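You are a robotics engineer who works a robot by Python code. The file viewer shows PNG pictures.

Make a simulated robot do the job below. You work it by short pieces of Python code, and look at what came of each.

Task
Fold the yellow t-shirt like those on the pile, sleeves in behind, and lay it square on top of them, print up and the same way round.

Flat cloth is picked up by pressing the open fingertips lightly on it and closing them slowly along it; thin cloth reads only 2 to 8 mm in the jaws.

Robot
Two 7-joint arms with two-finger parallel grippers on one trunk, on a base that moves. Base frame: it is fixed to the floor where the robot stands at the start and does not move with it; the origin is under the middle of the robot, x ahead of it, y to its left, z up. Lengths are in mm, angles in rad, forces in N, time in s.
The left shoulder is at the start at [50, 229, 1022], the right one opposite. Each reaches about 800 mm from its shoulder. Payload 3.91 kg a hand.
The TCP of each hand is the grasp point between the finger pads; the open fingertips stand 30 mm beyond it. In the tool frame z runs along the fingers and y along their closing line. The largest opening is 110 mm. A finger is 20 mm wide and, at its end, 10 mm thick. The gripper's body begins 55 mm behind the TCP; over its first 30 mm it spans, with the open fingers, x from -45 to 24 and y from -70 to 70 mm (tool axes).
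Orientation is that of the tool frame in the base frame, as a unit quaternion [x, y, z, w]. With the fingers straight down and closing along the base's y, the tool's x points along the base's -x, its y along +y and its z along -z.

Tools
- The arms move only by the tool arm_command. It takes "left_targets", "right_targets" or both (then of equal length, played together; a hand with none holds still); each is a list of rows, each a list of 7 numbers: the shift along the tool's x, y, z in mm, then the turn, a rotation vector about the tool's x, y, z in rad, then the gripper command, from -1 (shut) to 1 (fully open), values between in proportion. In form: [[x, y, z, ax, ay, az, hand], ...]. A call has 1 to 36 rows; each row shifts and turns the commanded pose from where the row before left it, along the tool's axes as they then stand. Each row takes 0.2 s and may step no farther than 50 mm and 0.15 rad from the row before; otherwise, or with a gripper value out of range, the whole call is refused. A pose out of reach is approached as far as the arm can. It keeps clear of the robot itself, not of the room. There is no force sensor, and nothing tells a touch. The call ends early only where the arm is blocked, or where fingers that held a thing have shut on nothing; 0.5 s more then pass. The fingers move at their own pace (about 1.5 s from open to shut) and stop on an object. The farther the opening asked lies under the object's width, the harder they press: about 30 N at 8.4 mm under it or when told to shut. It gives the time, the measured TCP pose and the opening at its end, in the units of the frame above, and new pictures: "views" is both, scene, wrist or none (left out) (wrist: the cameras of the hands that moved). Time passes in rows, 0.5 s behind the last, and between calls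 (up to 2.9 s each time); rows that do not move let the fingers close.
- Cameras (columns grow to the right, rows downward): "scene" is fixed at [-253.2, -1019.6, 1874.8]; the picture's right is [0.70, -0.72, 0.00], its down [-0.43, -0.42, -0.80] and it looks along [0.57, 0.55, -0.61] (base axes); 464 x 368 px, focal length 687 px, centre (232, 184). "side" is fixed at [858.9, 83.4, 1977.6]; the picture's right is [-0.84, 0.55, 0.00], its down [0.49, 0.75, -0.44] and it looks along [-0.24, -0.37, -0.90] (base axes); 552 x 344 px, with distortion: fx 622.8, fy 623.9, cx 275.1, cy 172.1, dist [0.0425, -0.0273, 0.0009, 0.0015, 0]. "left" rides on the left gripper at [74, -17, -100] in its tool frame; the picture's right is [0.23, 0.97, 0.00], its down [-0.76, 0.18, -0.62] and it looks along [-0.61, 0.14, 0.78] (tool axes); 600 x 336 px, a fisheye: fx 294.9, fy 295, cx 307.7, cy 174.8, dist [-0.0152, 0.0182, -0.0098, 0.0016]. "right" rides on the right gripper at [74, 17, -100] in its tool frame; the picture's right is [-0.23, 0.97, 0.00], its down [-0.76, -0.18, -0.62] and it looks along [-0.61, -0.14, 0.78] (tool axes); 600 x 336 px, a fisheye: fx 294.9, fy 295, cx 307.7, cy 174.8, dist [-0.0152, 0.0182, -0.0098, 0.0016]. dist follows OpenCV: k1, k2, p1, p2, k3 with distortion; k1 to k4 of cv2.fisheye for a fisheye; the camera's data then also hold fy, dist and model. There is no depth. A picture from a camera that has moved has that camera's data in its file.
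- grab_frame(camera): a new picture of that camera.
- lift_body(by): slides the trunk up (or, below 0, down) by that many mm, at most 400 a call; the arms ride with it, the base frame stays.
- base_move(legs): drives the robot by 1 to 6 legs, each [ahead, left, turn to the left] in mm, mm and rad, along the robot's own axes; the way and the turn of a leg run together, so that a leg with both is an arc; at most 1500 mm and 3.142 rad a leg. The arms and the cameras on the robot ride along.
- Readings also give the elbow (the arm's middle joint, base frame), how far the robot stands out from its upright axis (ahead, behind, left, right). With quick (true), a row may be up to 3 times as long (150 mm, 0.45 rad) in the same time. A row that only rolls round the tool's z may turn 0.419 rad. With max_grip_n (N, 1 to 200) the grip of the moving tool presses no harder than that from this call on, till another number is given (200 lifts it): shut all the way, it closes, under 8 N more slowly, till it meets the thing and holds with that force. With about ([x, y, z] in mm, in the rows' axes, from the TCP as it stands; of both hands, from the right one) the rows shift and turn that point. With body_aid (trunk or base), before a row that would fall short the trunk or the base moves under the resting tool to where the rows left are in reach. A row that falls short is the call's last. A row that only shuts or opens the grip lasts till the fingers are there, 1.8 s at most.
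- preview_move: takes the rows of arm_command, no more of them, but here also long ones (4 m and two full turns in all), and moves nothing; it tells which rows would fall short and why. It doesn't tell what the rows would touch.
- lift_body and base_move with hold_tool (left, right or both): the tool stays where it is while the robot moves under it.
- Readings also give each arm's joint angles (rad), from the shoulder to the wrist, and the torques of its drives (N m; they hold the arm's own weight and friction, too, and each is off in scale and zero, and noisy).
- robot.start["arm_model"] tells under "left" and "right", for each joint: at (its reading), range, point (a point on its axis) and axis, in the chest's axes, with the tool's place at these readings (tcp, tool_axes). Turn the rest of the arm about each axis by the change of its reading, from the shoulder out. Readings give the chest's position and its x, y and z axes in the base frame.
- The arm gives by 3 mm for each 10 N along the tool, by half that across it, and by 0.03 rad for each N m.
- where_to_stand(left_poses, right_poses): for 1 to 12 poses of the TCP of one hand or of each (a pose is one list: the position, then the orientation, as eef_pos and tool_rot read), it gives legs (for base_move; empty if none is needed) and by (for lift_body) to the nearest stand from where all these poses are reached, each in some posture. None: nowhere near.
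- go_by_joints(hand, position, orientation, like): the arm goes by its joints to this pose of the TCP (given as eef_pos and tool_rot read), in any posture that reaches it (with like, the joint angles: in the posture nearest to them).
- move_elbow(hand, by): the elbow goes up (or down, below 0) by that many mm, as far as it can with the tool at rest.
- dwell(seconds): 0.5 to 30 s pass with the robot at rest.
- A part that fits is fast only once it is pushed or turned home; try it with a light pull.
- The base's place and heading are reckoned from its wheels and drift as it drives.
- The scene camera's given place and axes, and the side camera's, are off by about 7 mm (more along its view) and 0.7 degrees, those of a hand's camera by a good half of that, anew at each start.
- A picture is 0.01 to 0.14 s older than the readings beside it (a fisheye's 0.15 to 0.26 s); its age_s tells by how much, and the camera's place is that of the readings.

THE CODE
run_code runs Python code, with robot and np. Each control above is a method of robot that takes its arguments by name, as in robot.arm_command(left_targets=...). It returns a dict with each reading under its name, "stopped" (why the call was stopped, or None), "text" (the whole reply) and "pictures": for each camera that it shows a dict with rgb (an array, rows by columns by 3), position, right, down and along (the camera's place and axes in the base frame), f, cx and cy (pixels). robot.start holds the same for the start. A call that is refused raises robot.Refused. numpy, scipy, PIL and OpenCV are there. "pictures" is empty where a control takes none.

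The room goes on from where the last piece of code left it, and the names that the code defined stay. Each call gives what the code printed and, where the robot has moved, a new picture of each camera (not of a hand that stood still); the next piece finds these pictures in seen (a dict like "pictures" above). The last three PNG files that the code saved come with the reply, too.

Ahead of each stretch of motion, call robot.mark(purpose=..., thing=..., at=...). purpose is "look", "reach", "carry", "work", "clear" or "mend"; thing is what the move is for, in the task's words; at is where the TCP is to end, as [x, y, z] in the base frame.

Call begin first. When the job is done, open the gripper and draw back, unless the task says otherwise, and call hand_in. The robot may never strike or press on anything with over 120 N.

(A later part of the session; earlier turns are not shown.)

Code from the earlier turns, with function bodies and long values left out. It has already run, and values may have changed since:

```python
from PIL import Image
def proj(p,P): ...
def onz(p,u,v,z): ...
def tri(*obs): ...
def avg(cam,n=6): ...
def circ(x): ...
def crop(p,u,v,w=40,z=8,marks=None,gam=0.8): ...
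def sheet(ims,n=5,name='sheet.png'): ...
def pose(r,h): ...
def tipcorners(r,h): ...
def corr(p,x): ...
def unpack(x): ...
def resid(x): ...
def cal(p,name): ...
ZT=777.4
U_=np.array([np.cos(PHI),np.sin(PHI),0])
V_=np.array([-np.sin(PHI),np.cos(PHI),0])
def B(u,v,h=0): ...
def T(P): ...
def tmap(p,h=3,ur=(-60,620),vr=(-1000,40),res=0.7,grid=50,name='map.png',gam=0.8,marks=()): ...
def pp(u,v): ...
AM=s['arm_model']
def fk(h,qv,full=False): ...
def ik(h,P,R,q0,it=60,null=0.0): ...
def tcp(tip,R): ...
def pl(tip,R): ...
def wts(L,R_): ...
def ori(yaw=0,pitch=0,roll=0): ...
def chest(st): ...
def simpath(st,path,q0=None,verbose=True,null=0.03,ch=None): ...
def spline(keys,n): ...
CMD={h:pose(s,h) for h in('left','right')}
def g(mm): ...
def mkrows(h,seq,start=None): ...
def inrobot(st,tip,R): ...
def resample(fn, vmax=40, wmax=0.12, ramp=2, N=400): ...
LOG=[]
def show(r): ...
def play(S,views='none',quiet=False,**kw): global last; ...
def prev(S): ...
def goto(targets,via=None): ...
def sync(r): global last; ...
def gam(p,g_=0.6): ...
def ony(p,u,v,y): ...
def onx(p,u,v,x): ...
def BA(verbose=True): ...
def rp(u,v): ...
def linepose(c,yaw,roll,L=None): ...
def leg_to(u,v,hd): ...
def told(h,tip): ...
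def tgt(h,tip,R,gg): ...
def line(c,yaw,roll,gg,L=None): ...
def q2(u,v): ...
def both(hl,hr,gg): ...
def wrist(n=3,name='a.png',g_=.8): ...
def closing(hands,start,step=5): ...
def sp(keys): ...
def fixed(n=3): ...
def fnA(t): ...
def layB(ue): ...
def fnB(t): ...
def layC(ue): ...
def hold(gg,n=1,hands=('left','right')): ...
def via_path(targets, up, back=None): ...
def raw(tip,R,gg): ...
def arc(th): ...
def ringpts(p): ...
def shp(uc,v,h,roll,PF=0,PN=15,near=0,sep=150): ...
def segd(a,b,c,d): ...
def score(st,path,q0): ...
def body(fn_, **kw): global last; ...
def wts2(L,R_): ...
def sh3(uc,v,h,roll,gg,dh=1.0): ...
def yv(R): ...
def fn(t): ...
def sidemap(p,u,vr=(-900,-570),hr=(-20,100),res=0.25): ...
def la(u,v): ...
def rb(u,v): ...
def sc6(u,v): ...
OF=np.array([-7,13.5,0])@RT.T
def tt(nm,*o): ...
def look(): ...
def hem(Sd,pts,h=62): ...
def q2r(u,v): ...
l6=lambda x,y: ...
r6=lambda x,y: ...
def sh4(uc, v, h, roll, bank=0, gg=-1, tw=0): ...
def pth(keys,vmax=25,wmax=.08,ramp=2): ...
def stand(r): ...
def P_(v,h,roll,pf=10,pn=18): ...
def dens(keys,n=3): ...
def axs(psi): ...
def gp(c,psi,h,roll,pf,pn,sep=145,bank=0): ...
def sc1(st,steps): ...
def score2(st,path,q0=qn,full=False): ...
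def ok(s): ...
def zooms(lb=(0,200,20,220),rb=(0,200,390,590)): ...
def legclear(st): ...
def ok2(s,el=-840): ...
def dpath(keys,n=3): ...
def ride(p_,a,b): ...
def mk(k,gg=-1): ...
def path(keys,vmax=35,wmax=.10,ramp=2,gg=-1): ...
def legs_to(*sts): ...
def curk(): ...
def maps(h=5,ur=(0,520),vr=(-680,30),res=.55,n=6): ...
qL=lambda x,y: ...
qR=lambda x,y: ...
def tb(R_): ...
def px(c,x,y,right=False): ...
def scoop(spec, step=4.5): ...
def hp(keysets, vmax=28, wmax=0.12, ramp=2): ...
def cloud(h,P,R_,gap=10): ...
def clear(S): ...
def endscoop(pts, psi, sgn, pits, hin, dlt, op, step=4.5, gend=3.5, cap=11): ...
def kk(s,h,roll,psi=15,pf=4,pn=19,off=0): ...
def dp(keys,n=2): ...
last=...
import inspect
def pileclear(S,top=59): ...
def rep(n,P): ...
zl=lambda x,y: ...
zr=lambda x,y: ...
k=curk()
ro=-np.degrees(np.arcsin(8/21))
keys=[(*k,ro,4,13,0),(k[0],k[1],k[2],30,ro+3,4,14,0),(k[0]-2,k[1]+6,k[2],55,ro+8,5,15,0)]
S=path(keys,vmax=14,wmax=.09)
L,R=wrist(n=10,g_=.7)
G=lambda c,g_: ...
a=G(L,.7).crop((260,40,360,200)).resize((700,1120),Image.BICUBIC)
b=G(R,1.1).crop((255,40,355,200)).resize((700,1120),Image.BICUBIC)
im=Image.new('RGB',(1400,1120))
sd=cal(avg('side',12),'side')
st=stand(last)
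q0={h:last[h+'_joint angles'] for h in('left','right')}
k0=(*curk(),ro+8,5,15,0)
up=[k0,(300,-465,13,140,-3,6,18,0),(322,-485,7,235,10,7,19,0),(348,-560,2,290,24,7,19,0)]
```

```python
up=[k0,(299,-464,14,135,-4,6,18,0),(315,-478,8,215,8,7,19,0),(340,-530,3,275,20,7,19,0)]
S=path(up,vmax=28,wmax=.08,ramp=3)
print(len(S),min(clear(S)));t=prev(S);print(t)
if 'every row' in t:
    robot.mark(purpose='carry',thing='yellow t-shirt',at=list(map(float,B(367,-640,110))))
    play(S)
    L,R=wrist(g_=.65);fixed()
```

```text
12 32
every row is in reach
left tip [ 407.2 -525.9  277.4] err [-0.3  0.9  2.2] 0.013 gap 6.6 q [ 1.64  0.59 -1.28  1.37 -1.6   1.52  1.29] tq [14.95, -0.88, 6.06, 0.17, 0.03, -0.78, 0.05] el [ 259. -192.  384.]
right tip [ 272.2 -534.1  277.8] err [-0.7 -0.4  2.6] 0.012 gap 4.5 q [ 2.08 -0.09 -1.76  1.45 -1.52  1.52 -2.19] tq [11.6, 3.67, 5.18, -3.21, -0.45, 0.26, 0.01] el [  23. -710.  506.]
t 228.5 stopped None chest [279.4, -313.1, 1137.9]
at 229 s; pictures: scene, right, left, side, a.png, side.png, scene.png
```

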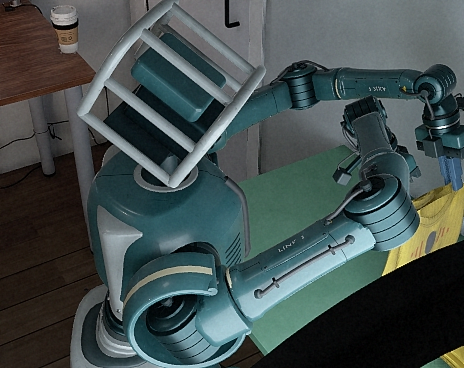

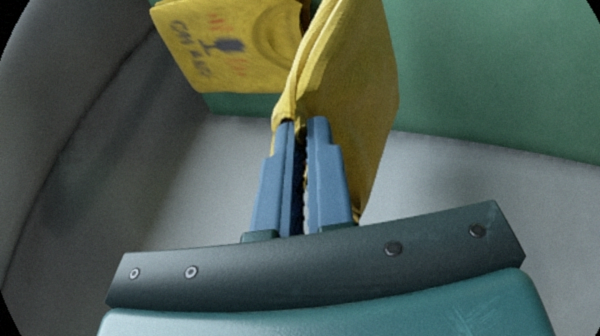

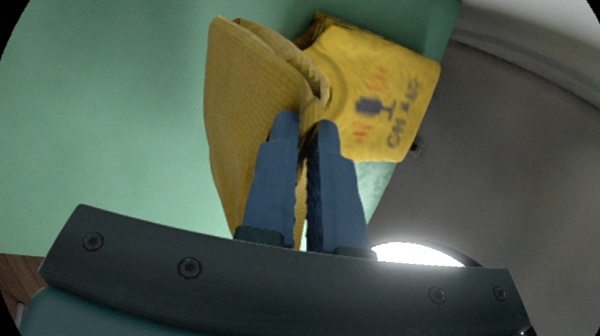

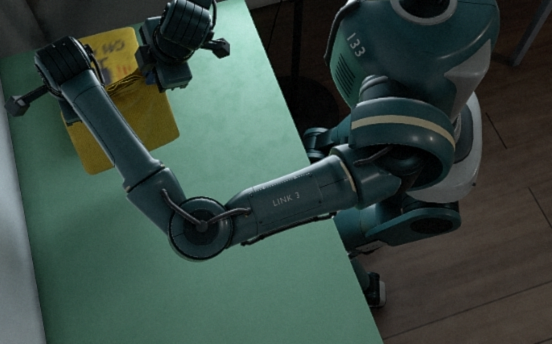

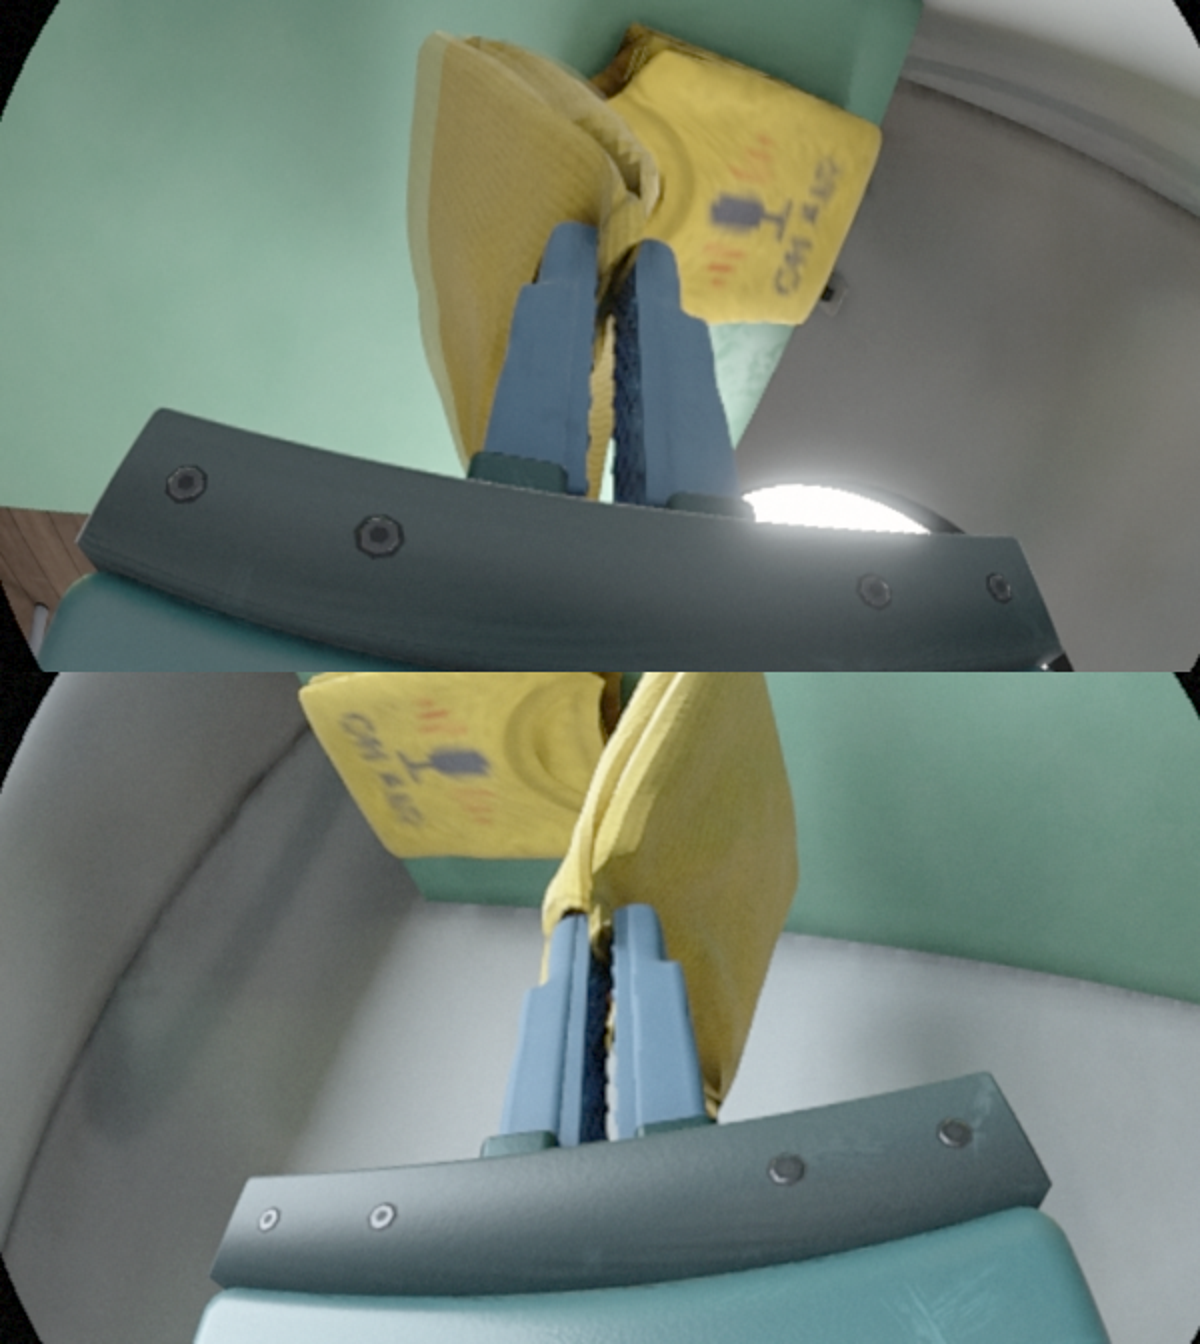

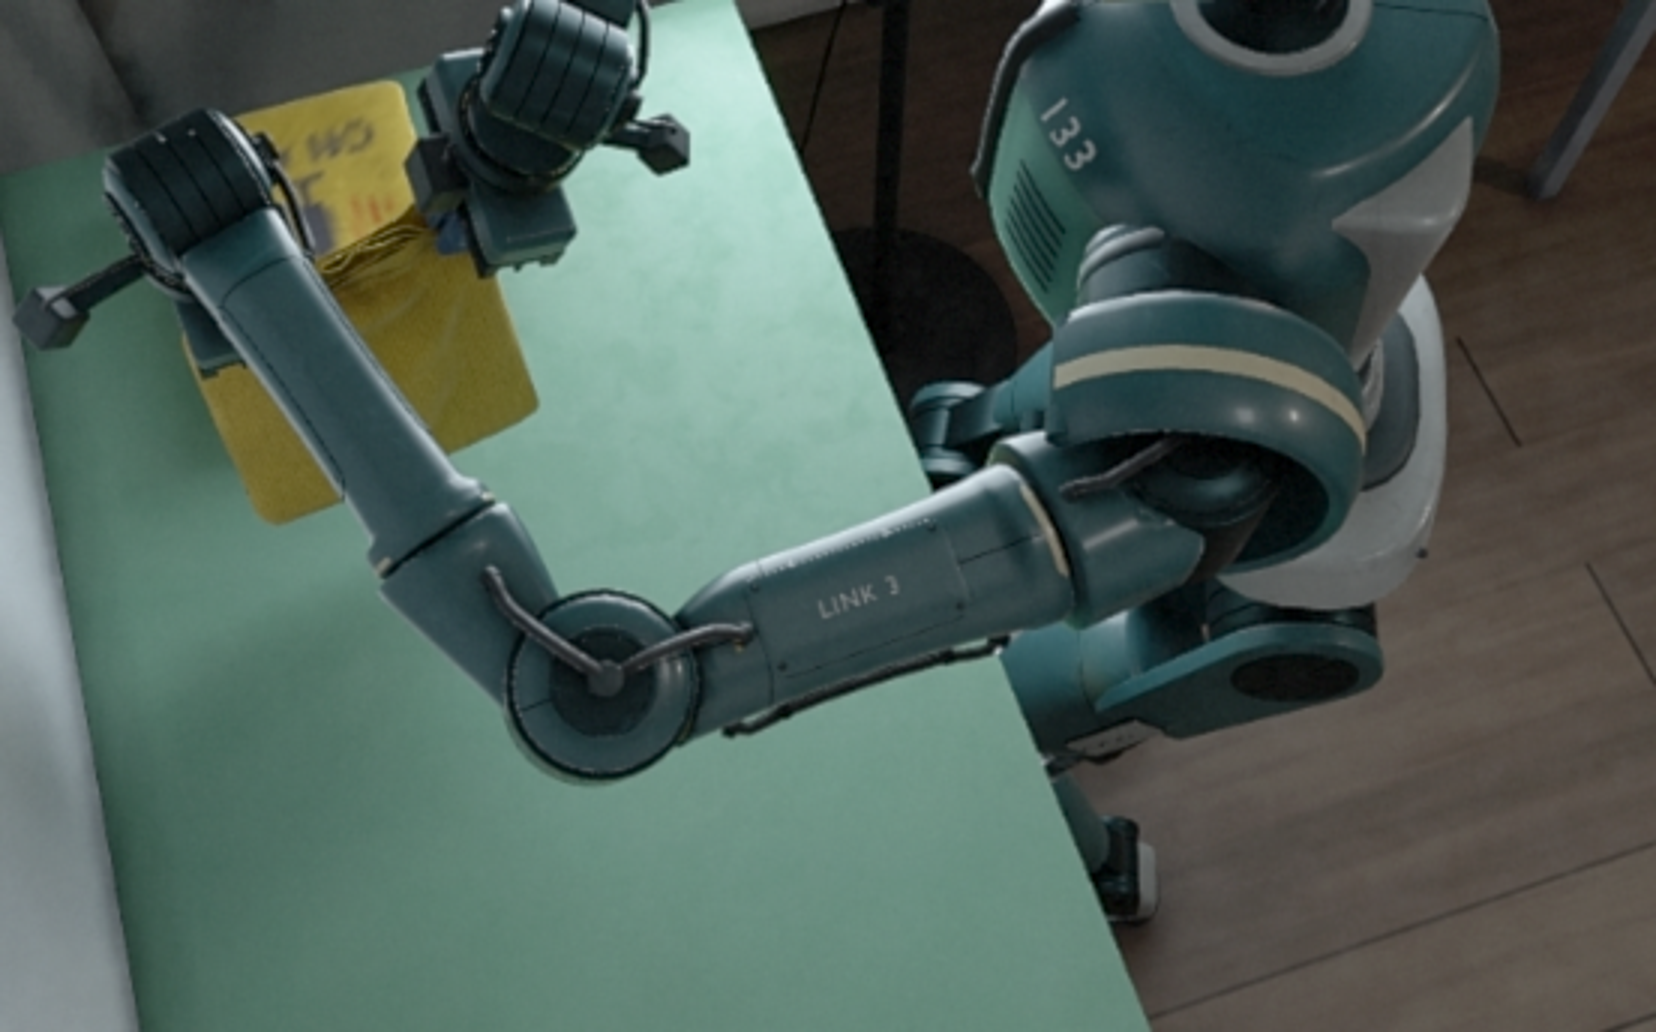

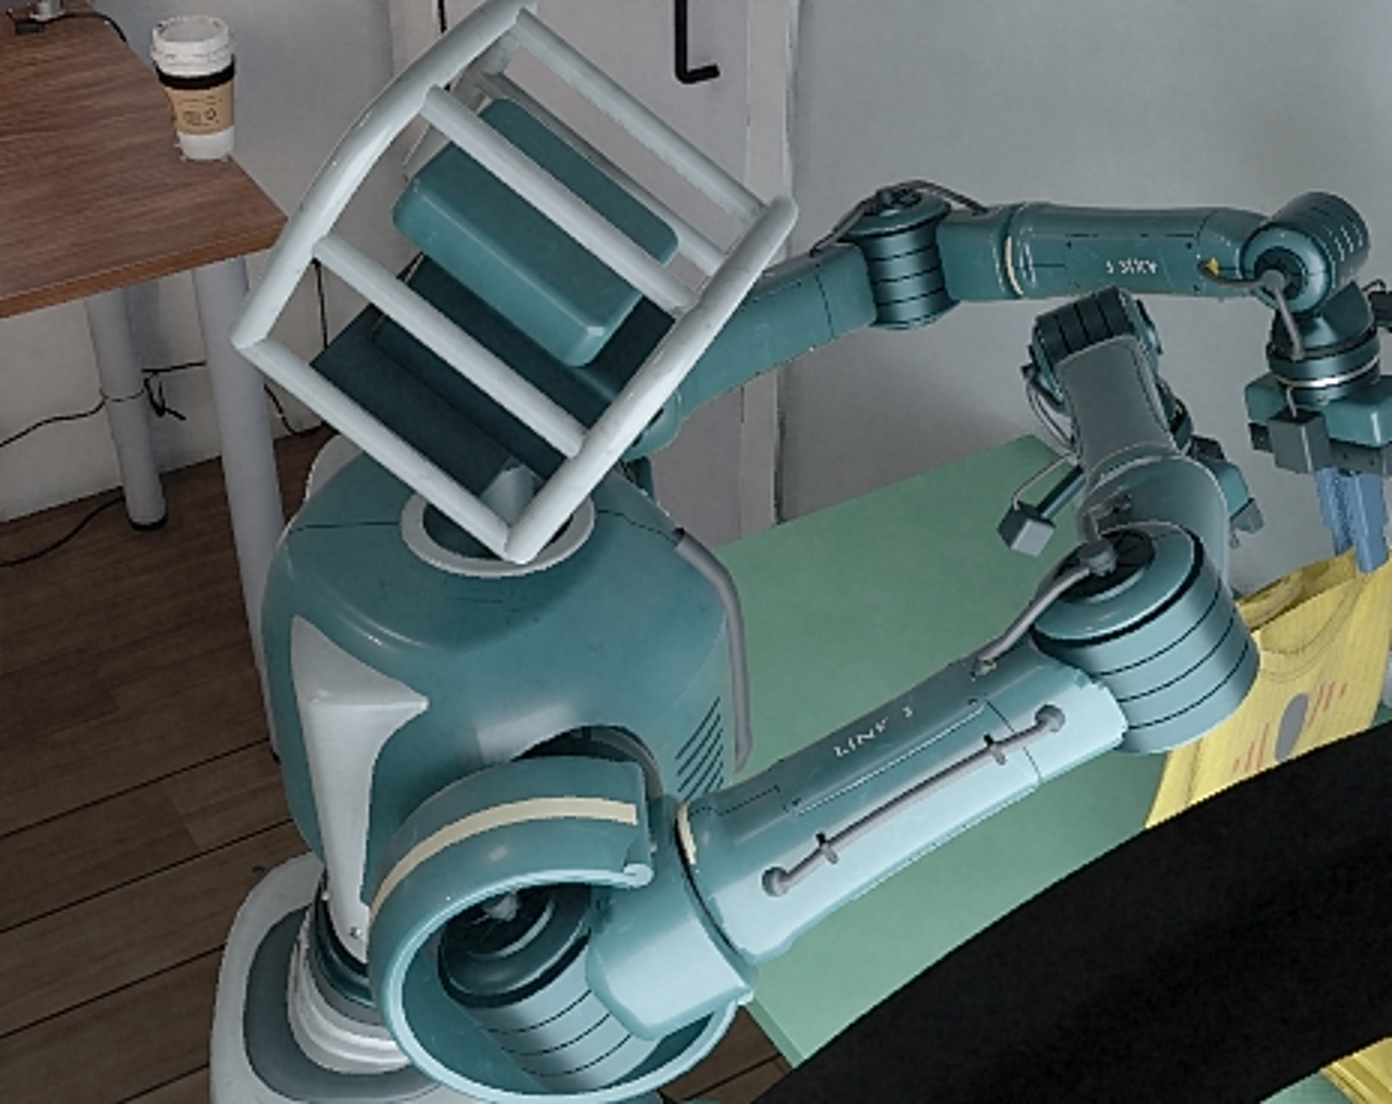

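```python
L,R=wrist(n=6,g_=.7)
sd=cal(avg('side',10),'side');G(sd,.65).crop((30,10,210,190)).resize((1080,1080),Image.BICUBIC).save('z2.png')
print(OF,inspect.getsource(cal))
```

```text
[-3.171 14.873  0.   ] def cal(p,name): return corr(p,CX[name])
at 229 s; pictures: a.png, z2.png
```

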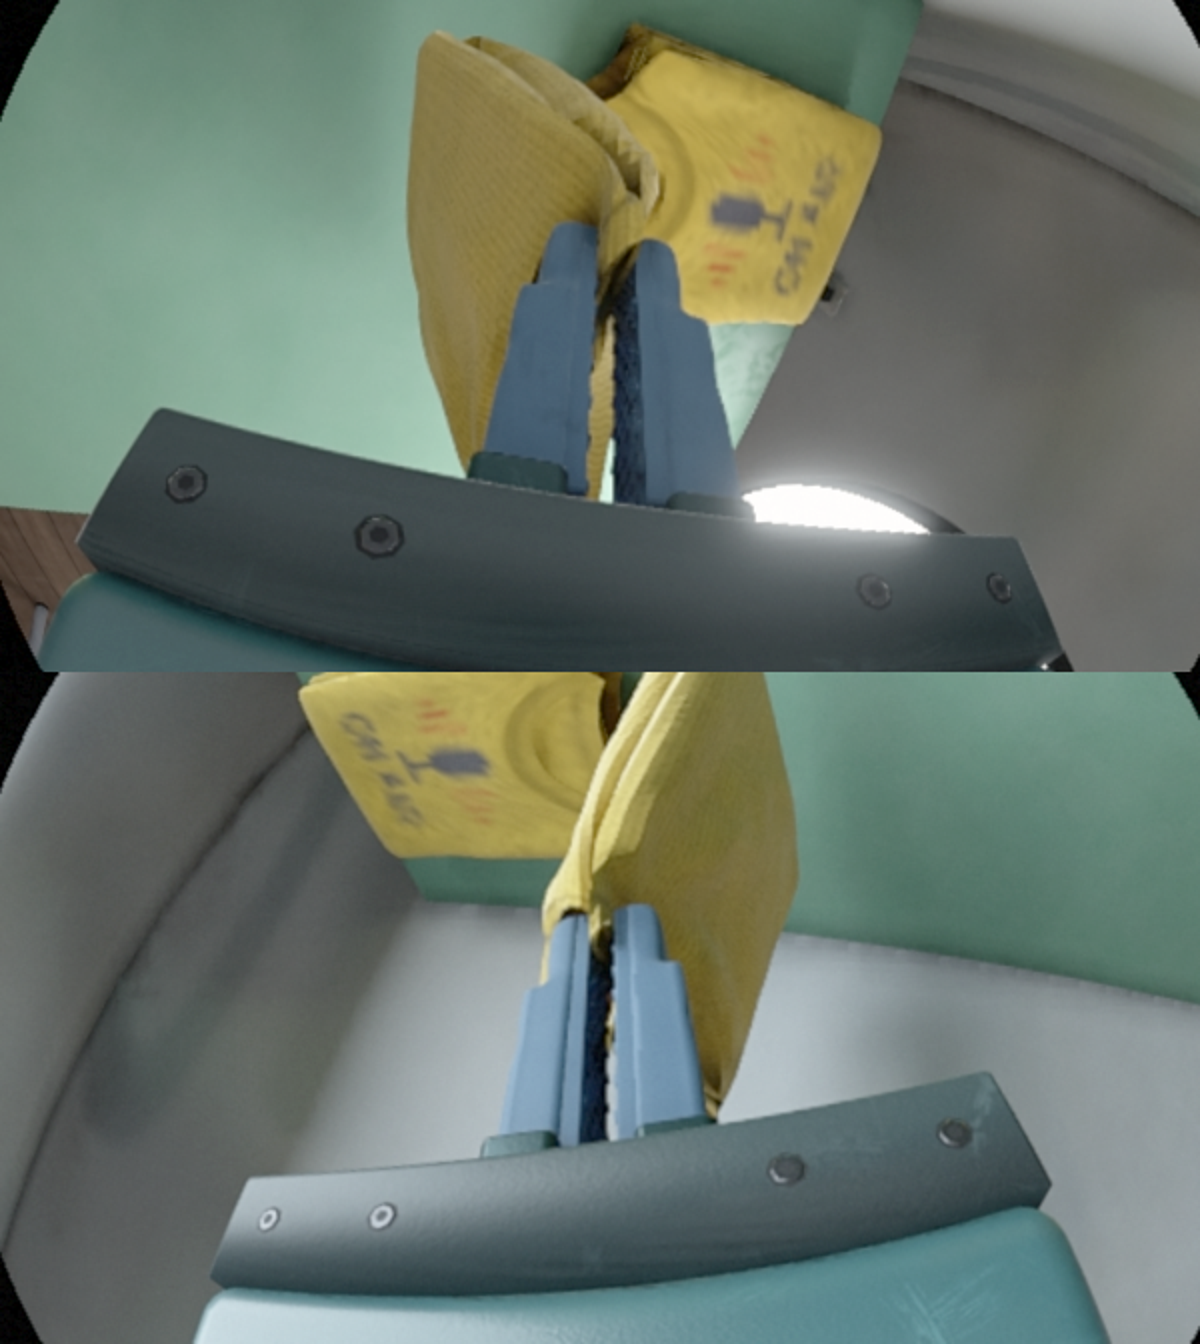

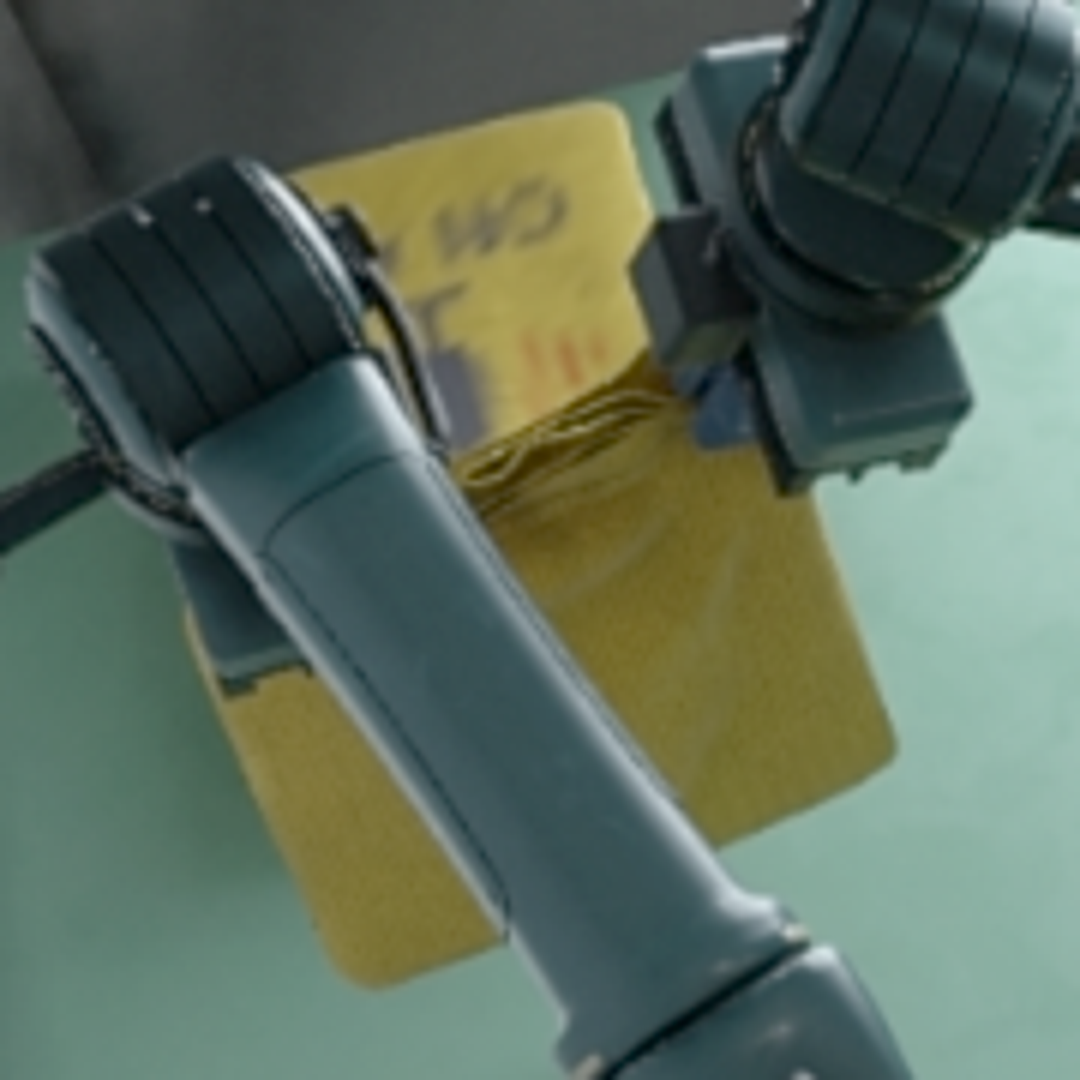

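```python
OFF=np.array([-7,13.5,0.])
sdt=dict(sd);sdt['position']=np.array(sd['position'])+OFF[0]*U_+OFF[1]*V_
zs=lambda x,y:(sdt,30+(x+.5)/6-.5,10+(y+.5)/6-.5)
def tt_(n,*o):
    X,e=tri(*o);print(n,T(X).round(1),e)
tt_('far bottom',px(L,428,36),zs(355,985))
tt_('near bottom',px(L,415,275),zs(895,755))
tt_('far bottom R',px(R,798,870,1),zs(355,985),px(L,428,36))
tt_('mic',px(L,733,212),px(R,462,762,1))
tt_('pile far fold',px(L,880,128),px(R,392,855,1))
tt_('pile near fold',px(L,802,322),px(R,300,688,1),zs(615,102))
tt_('pile near fold LR',px(L,802,322),px(R,300,688,1))
for n,o in [('far fold',px(L,880,128)),('near fold',px(L,802,322)),('far sh',px(L,662,50)),('near foldR',px(R,300,688,1)),('far foldR',px(R,392,855,1)),('near foldS',zs(615,102)),('micL',px(L,733,212)),('micR',px(R,462,762,1))]:
    print(n,T(onz(*o,ZT+55)).round(1))
for h_ in (60,70,80): print(h_,T(onz(*zs(355,985),ZT+h_)).round(),T(onz(*zs(895,755),ZT+h_)).round())
```

```text
far bottom [ 438.7 -495.    78.2] [0.3, 0.3]
near bottom [ 259.8 -534.9   26.2] [21.1, 21.1]
far bottom R [ 438.  -493.4   76. ] [4.5, 2.7, 2.0]
mic [ 365.3 -725.8   60.2] [1.1, 1.1]
pile far fold [ 463.7 -841.5   59.6] [0.2, 0.2]
pile near fold [ 278.8 -844.7   58.7] [2.1, 2.8, 2.4]
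pile near fold LR [ 280.1 -843.7   59.2] [2.1, 2.1]
far fold [ 463.7 -846.4   55. ]
near fold [ 277.  -851.8   55. ]
far sh [ 459.8 -636.4   55. ]
near foldR [ 281.2 -845.4   55. ]
far foldR [ 468.4 -847.1   55. ]
near foldS [ 276.6 -848.6   55. ]
micL [ 363.7 -731.3   55. ]
micR [ 368.4 -728.5   55. ]
60 [ 442. -505.   60.] [ 247. -534.   60.]
70 [ 440. -500.   70.] [ 247. -528.   70.]
80 [ 439. -494.   80.] [ 247. -522.   80.]
at 229 s; pictures: none, as the robot has not moved
```

```python
q0={h:last[h+'_joint angles'] for h in('left','right')}
kc=(*curk(),20,7,19,0)
def plan(vf,rl,pf=7,pn=19,hf=278):
    return [kc,(362,-690,0,290,(20+rl)/2+5,pf,pn,0),(368,vf,-2,hf,rl,pf,pn,0),(368,vf+25,-1,235,rl,pf,pn,0),(367,-745,0,165,rl,pf,pn,0),(365,-655,0,90,55,pf,pn,0)]
for vf,rl,pf,pn in [(-815,70,7,19),(-840,70,7,19),(-840,80,7,19),(-840,70,0,26),(-850,75,-5,31),(-840,62,-5,31)]:
    ks=plan(vf,rl,pf,pn);print(vf,rl,pf,pn,score2(st,dp(ks),q0),min(clear(path(ks))))
```

```text
-815 70 7 19 (0, 606, 0.17, -750, 132) 35
-840 70 7 19 (20, 610, 0.17, -764, 126) 35
-840 80 7 19 (12, 611, 0.13, -744, 114) 35
-840 70 0 26 (845, 611, 0.02, -780, 145) 38
-850 75 -5 31 (856, 611, 0.02, -785, 167) 39
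-840 62 -5 31 (64, 611, 0.14, -809, 169) 40
at 229 s; pictures: none, as the robot has not moved
```

```python
res=[]
ks=plan(-855,58)
ks[0]=(345,-600,0,280,25,7,19,0)
for u in (-191,-175):
  for v in (-440,-465,-490):
    for hd in (-24.9,-31,-37):
        s_=(u,v,hd,1138);r_=score2(s_,dp(ks,1),q0);print(s_,r_,ok2(r_))
```

```text
(-191, -440, -24.9, 1138) (23, 607, 0.07, -811, 130) False
(-191, -440, -31, 1138) (14, 601, 0.02, -794, 143) False
(-191, -440, -37, 1138) (66, 576, 0.02, -776, 158) False
(-191, -465, -24.9, 1138) (0, 609, 0.02, -821, 128) False
(-191, -465, -31, 1138) (40, 584, 0.02, -805, 152) False
(-191, -465, -37, 1138) (95, 563, 0.02, -789, 161) False
(-191, -490, -24.9, 1138) (18, 593, 0.02, -830, 142) False
(-191, -490, -31, 1138) (70, 569, 0.02, -815, 156) False
(-191, -490, -37, 1138) (126, 567, 0.02, -809, 164) False
(-175, -440, -24.9, 1138) (845, 611, 0.02, -818, 124) False
(-175, -440, -31, 1138) (5, 589, 0.02, -801, 154) False
(-175, -440, -37, 1138) (47, 565, 0.02, -784, 164) False
(-175, -465, -24.9, 1138) (0, 597, 0.02, -827, 145) False
(-175, -465, -31, 1138) (27, 572, 0.02, -812, 159) False
(-175, -465, -37, 1138) (76, 551, 0.02, -795, 167) False
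(-175, -490, -24.9, 1138) (10, 581, 0.02, -836, 152) False
(-175, -490, -31, 1138) (54, 556, 0.02, -821, 162) False
(-175, -490, -37, 1138) (105, 557, 0.02, -811, 168) False
at 229 s; pictures: none, as the robot has not moved
```

```python
def detail(st_,ks,q0,n=2):
    Pc,Rc=chest(st_);qs={h:np.array(q0[h],float) for h in q0}
    for i,step in enumerate(dp(ks,n)):
        o=[]
        for h,(tip,R_) in step.items():
            qv,ep,er=ik(h,Rc.T@(tcp(tip,R_)-Pc),Rc.T@R_,qs[h],null=0.03,it=60);qs[h]=qv
            P,_,pts_,_=fk(h,qv,True);lo,hi=np.array(AM[h]['range']).T;m=np.minimum(qv-lo,hi-qv);m[3]=9
            o.append(f"{h[0]} e{max(ep,er*100):.0f} ext{np.linalg.norm(pts_[5]-pts_[1]):.0f} j{m.argmin()+1}:{m.min():.2f} el{T(Rc@pts_[3]+Pc).round()} {qv.round(2)}")
        if i%n==0: print(np.round(ks[i//n][:5]),'\n  ','\n   '.join(o))
print(AM['left']['range'],AM['right']['range'])
detail((-175,-465,-24.9,1138),ks,q0)
```

```text
[[-1.15192, 2.96706], [-0.40143, 2.56563], [-2.56563, 2.56563], [0.03491, 2.51327], [-2.86234, 2.86234], [-2.00713, 2.00713], [-3.00197, 3.00197]] [[-1.15192, 2.96706], [-0.40143, 2.56563], [-2.56563, 2.56563], [0.03491, 2.51327], [-2.86234, 2.86234], [-2.00713, 2.00713], [-3.00197, 3.00197]]
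[ 345 -600    0  280   25] 
   l e0 ext492 j6:0.55 el[ 275. -246.  379.] [ 1.62  0.6  -1.26  1.4  -1.57  1.46  1.27]
   r e0 ext481 j2:0.29 el[  37. -757.  513.] [ 2.11 -0.11 -1.79  1.46 -1.51  1.58 -2.15]
[ 362. -690.    0.  290.   44.] 
   l e0 ext515 j6:0.87 el[ 277. -281.  354.] [ 1.52  0.48 -1.19  1.27 -1.56  1.14  1.23]
   r e0 ext479 j2:0.31 el[  30. -761.  522.] [ 2.15 -0.09 -1.97  1.47 -1.64  1.65 -2.29]
[ 368 -855   -2  278   58] 
   l e0 ext597 j2:0.36 el[ 234. -436.  347.] [ 1.5  -0.04 -1.1   0.56 -1.47  0.87  0.85]
   r e0 ext462 j3:0.35 el[   9. -827.  514.] [ 2.13  0.12 -2.22  1.56 -1.9   1.57 -2.39]
[ 368 -830   -1  235   58] 
   l e0 ext577 j2:0.51 el[ 251. -394.  314.] [ 1.39  0.11 -1.16  0.8  -1.51  0.79  0.95]
   r e0 ext460 j3:0.35 el[  28. -818.  490.] [ 2.04  0.07 -2.22  1.57 -1.95  1.59 -2.29]
[ 367 -745    0  165   58] 
   l e0 ext529 j2:0.81 el[ 262. -297.  265.] [ 1.21  0.41 -1.19  1.18 -1.55  0.69  1.01]
   r e0 ext479 j2:0.26 el[  67. -763.  439.] [ 1.87 -0.14 -2.2   1.47 -1.96  1.67 -2.14]
[ 365 -655    0   90   55] 
   l e0 ext503 j2:1.03 el[ 246. -222.  236.] [ 1.05  0.63 -1.19  1.34 -1.5   0.65  0.88]
   r e0 ext520 j2:0.03 el[  84. -698.  368.] [ 1.64 -0.37 -2.19  1.24 -2.    1.71 -2.08]
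at 229 s; pictures: none, as the robot has not moved
```

```python
seen_=[]
for r in LOG:
    try:
        s_=stand(r)[:3]
        if not seen_ or max(abs(np.array(s_)-seen_[-1][0]))>8: seen_.append((s_,r['time']))
    except Exception as e: pass
for x in seen_: print(x)
print(last['text'])
for xy in [(830,240),(1020,320),(900,230),(950,380)]: print(xy,T(onz(sd,xy[0]/3,xy[1]/3,20)).round())
for xy in [(910,410),(950,385),(915,470)]: print('knee',xy,T(onz(sd,xy[0]/3,xy[1]/3,450)).round())
print(ZT)
```

```text
((-543, -181, np.float64(15.4)), 5.0)
((-179, -374, np.float64(5.3)), 14.4)
((-183, -472, np.float64(-18.8)), 81.1)
((-338, 179, np.float64(-18.5)), 130.1)
((-333, -122, np.float64(-18.5)), 136.8)
((-215, -343, np.float64(-18.5)), 141.7)
((-344, -167, np.float64(-6.3)), 193.4)
((-191, -409, np.float64(-24.9)), 210.6)
time: 228.5
left_eef_pos: [823.6, -573.3, 1082.6]
left_tool_rot: [0.977, -0.095, 0.042, 0.185]
left_finger_gap: 6.6
left_joint angles: [1.635, 0.592, -1.276, 1.37, -1.6, 1.525, 1.29]
left_joint torques: [14.95, -0.88, 6.06, 0.17, 0.03, -0.78, 0.05]
left_elbow: [771.0, -223.0, 1160.9]
right_eef_pos: [685.0, -544.7, 1081.7]
right_tool_rot: [0.076, 0.967, -0.192, 0.147]
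right_finger_gap: 4.5
right_joint angles: [2.077, -0.086, -1.759, 1.454, -1.518, 1.522, -2.189]
right_joint torques: [11.6, 3.67, 5.18, -3.21, -0.45, 0.26, 0.01]
right_elbow: [406.0, -660.1, 1283.0]
left joints allow a turn about the tool's z of: [4.189, -1.571]
right joints allow a turn about the tool's z of: [5.236, -0.698]
trunk travel left (down, up): [-358.0, 145.0]
robot x, y, heading: [280.1, -312.4, -0.702]
stands out: [630.0, 300.0, 460.0, 300.0]
chest position: [279.4, -313.1, 1137.9]
chest axes: [[0.7633, -0.646, 0.0], [0.646, 0.7633, -0.0001], [0.0001, 0.0001, 1.0]]
(830, 240) [ -162. -1148.  -757.]
(1020, 320) [-346. -962. -757.]
(900, 230) [ -251. -1134.  -757.]
(950, 380) [-236. -910. -757.]
knee (910, 410) [ -79. -663. -327.]
knee (950, 385) [-124. -677. -327.]
knee (915, 470) [ -63. -602. -327.]
777.4
at 229 s; pictures: none, as the robot has not moved
```

```python
s_=(-182,-474,-25.5,1138)
ks=[(349,-595,2,277,20,7,19,0),(362,-700,0,290,42,7,19,0),(368,-855,-3,278,58,7,19,0),(368,-830,-2,235,58,7,19,0),(367,-745,0,165,55,7,19,0),(365,-655,0,90,48,7,19,0)]
r_=score2(s_,dp(ks),q0);print(r_)
lg=legs_to(s_[:3]);print(lg)
if r_[0]==0 and r_[1]<603:
    robot.mark(purpose='carry',thing='yellow t-shirt',at=list(map(float,B(367,-640,110))))
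    r=body(robot.base_move,legs=lg);print(stand(r),curk())
    L,R=wrist(g_=.7)
```

```text
(0, 597, 0.06, -824, 141)
[[35.67543567953052, -55.14473914144085, -0.011001311723751628]]
left tip [ 414.1 -596.   277.3] err [-0.8  0.9  1.9] 0.012 gap 6.6 q [ 1.63  0.6  -1.28  1.38 -1.6   1.52  1.29] tq [14.81, -0.69, 5.94, 0.01, 0.14, -0.79, 0.03] el [ 270. -260.  384.]
right tip [ 279.1 -602.7  277.6] err [-1.  -0.3  2.2] 0.011 gap 4.5 q [ 2.08 -0.09 -1.76  1.45 -1.52  1.52 -2.19] tq [11.92, 3.89, 5.45, -3.9, -0.48, 0.33, 0.01] el [  29. -776.  506.]
t 230.6 stopped None chest [271.0, -376.7, 1138.1]
(-182, -472, np.float64(-25.5), 1138) (np.float64(347.3882485927707), np.float64(-599.4167326676261), np.float64(2.3660870675213332), np.float64(275.1999999999997))
at 232 s; pictures: scene, right, left, side, a.png
```

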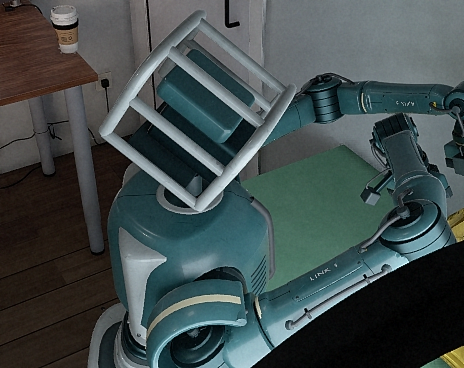

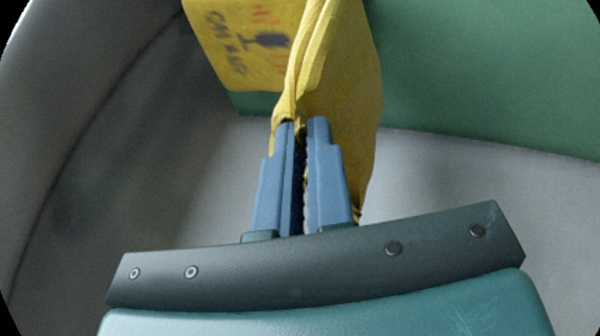

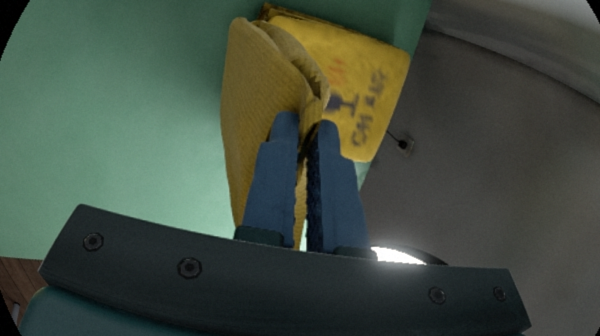

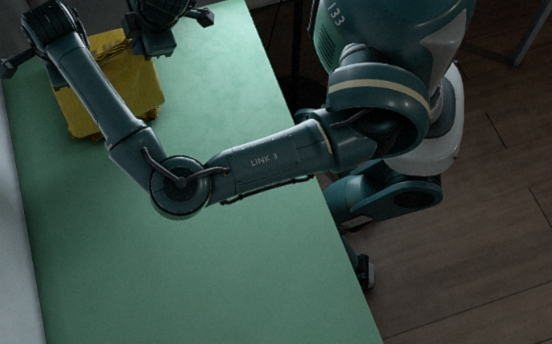

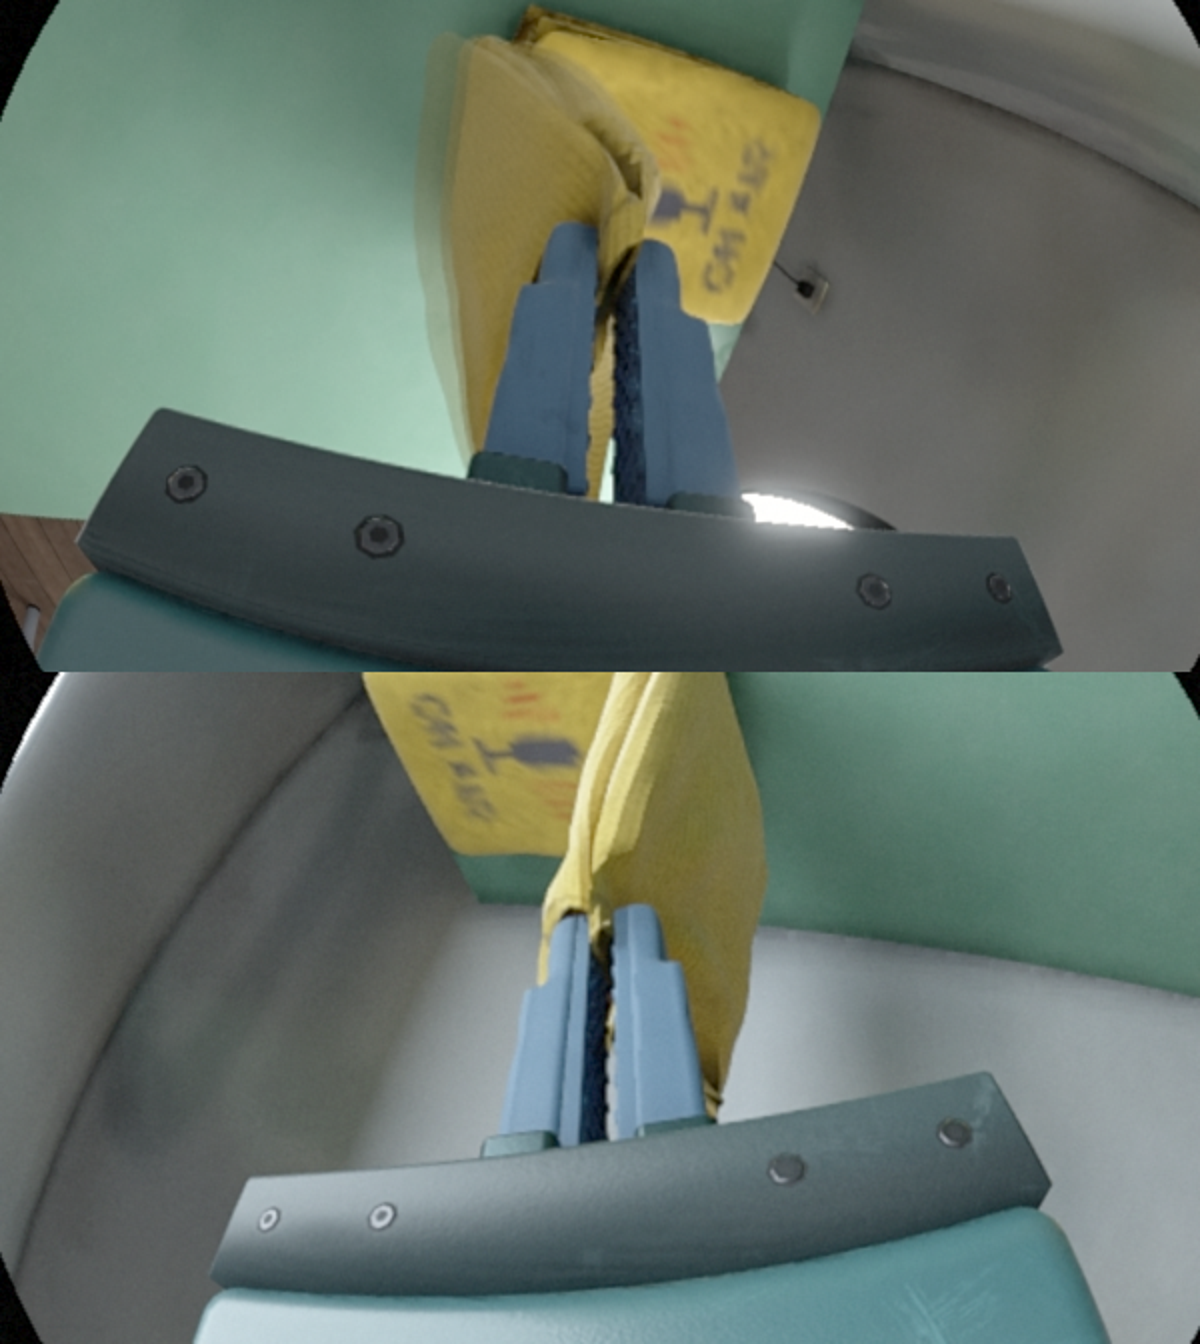

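```python
for i in range(3):
    r=robot.grab_frame(camera='left');print(r.get('time'))
L,R=wrist(n=4,g_=.7)
sd=cal(avg('side',8),'side');G(sd,.65).crop((30,10,210,190)).resize((1080,1080),Image.BICUBIC).save('z2.png')
```

```text
None
None
None
at 232 s; pictures: a.png, z2.png
```

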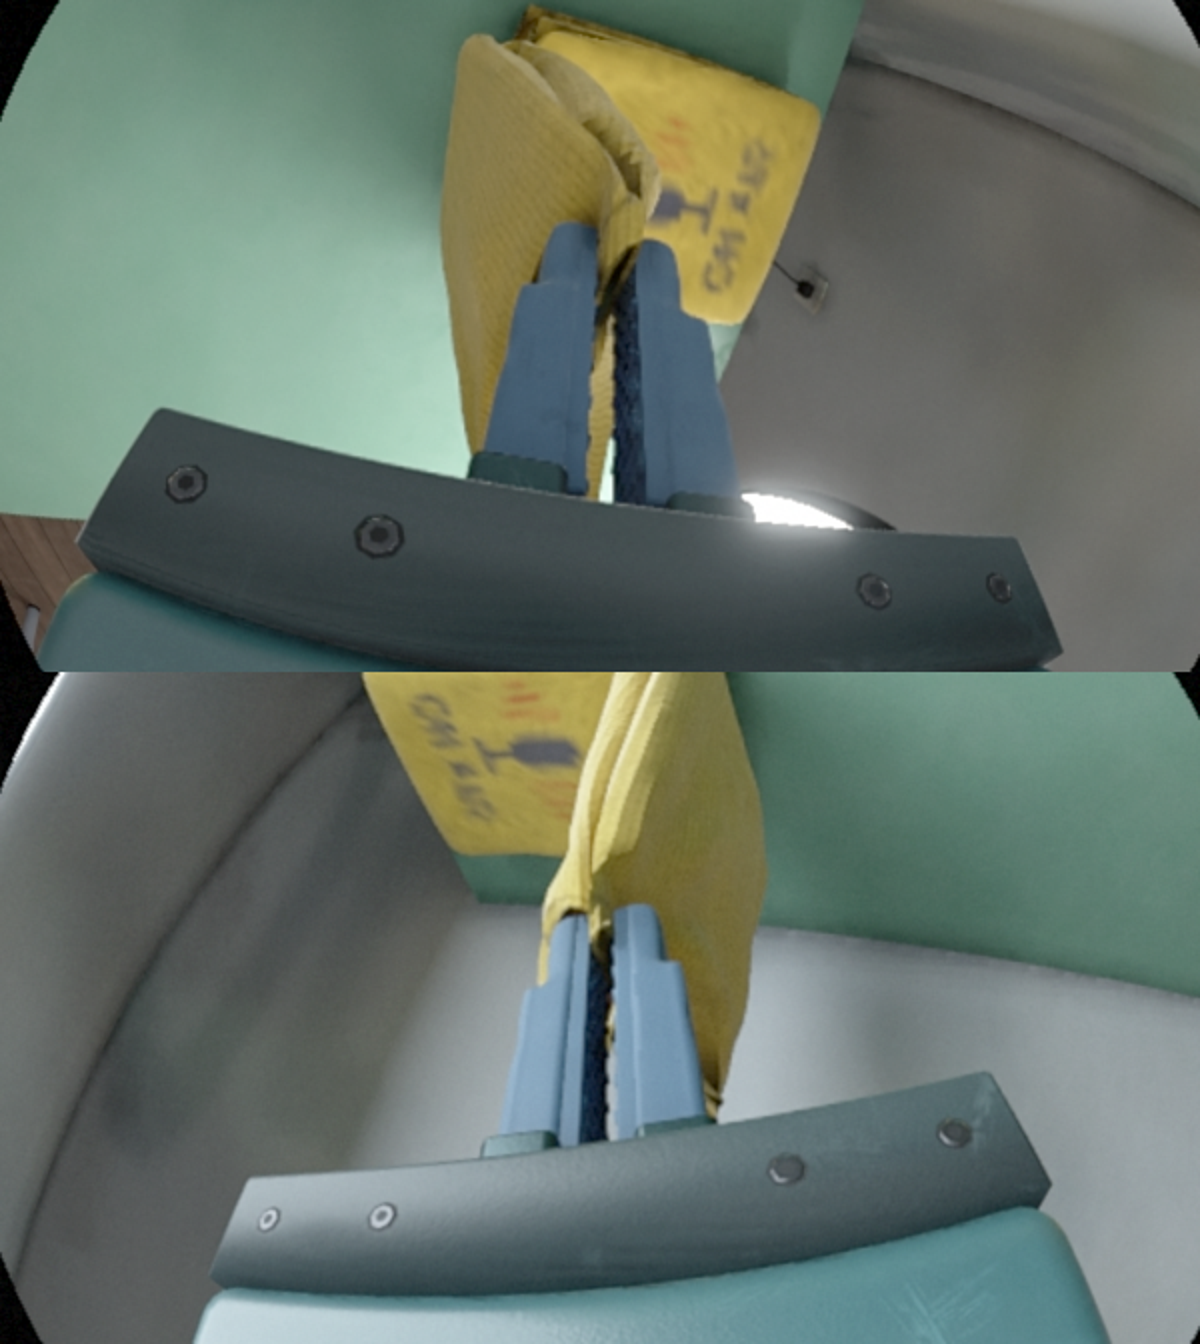

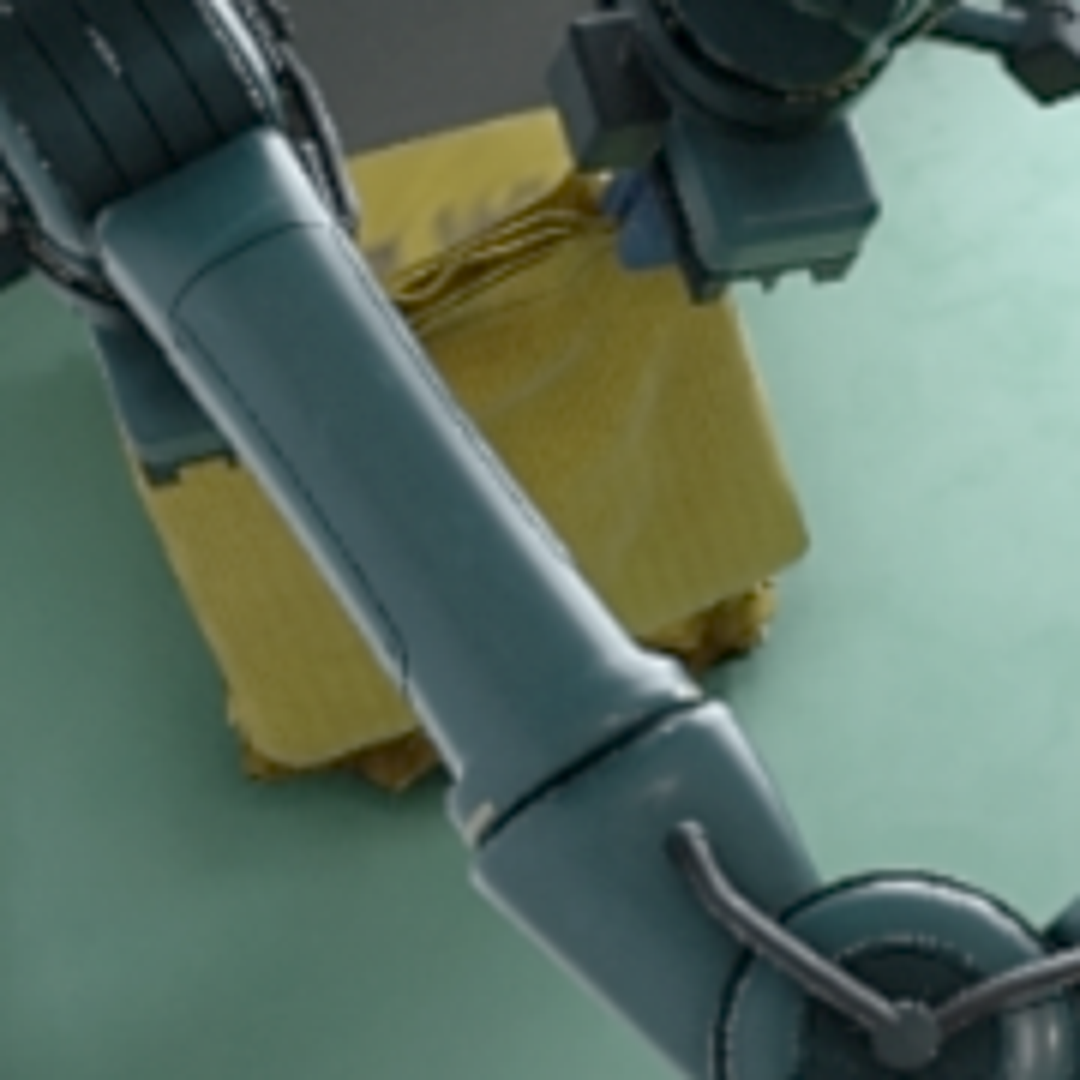

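```python
tt_('pile far fold',px(L,820,108),px(R,448,853,1))
for n,o in [('far fold',px(L,820,108)),('near fold',px(L,742,322)),('far foldR',px(R,448,853,1)),('micR',px(R,543,752,1))]:
    print(n,T(onz(*o,ZT+55)).round(1))
sdt=dict(sd);sdt['position']=np.array(sd['position'])+OFF[0]*U_+OFF[1]*V_
tt_('far bottom',px(L,467,38),zs(280,765))
for h_ in (70,78): print(h_,T(onz(*zs(280,765),ZT+h_)).round(),T(onz(*zs(808,550),ZT+h_)).round())
```

```text
pile far fold [ 463.4 -845.2   59.8] [2.0, 2.0]
far fold [ 463.5 -847.    55. ]
near fold [ 276.7 -851.8   55. ]
far foldR [ 469.5 -852.6   55. ]
micR [ 368.6 -731.7   55. ]
far bottom [ 447.9 -587.2   75.9] [0.2, 0.2]
70 [ 449. -591.   70.] [ 255. -619.   70.]
78 [ 447. -586.   78.] [ 255. -613.   78.]
at 232 s; pictures: none, as the robot has not moved
```

```python
ks=[(*curk(),20,7,19,0),(359,-710,-1,284,40,7,19,0),(366,-838,-4,274,55,7,19,0)]
S=path(ks,vmax=28,wmax=.08,ramp=3)
print(len(S),min(clear(S)));t=prev(S);print(t)
if 'every row' in t:
    play(S)
    L,R=wrist(g_=.7)
    sd=cal(avg('side',8),'side');G(sd,.65).crop((20,0,200,180)).resize((1080,1080),Image.BICUBIC).save('z2.png')
```

```text
13 35
every row is in reach
left tip [ 433.1 -842.9  278.1] err [-0.3  0.   3.8] 0.011 gap 6.6 q [ 1.49  0.04 -1.07  0.65 -1.51  0.95  0.87] tq [17.79, -1.44, 3.98, 2.68, 0.53, -1.18, 0.08] el [ 240. -426.  345.]
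right tip [ 297.8 -834.1  277.9] err [-1.1 -0.6  3.5] 0.015 gap 4.5 q [ 2.11  0.05 -2.17  1.49 -1.85  1.6  -2.37] tq [12.97, 2.56, 4.29, -3.97, -0.81, 0.59, -0.01] el [  10. -819.  510.]
t 234.8 stopped None chest [271.1, -377.2, 1138.1]
at 236 s; pictures: scene, right, left, side, a.png, z2.png
```

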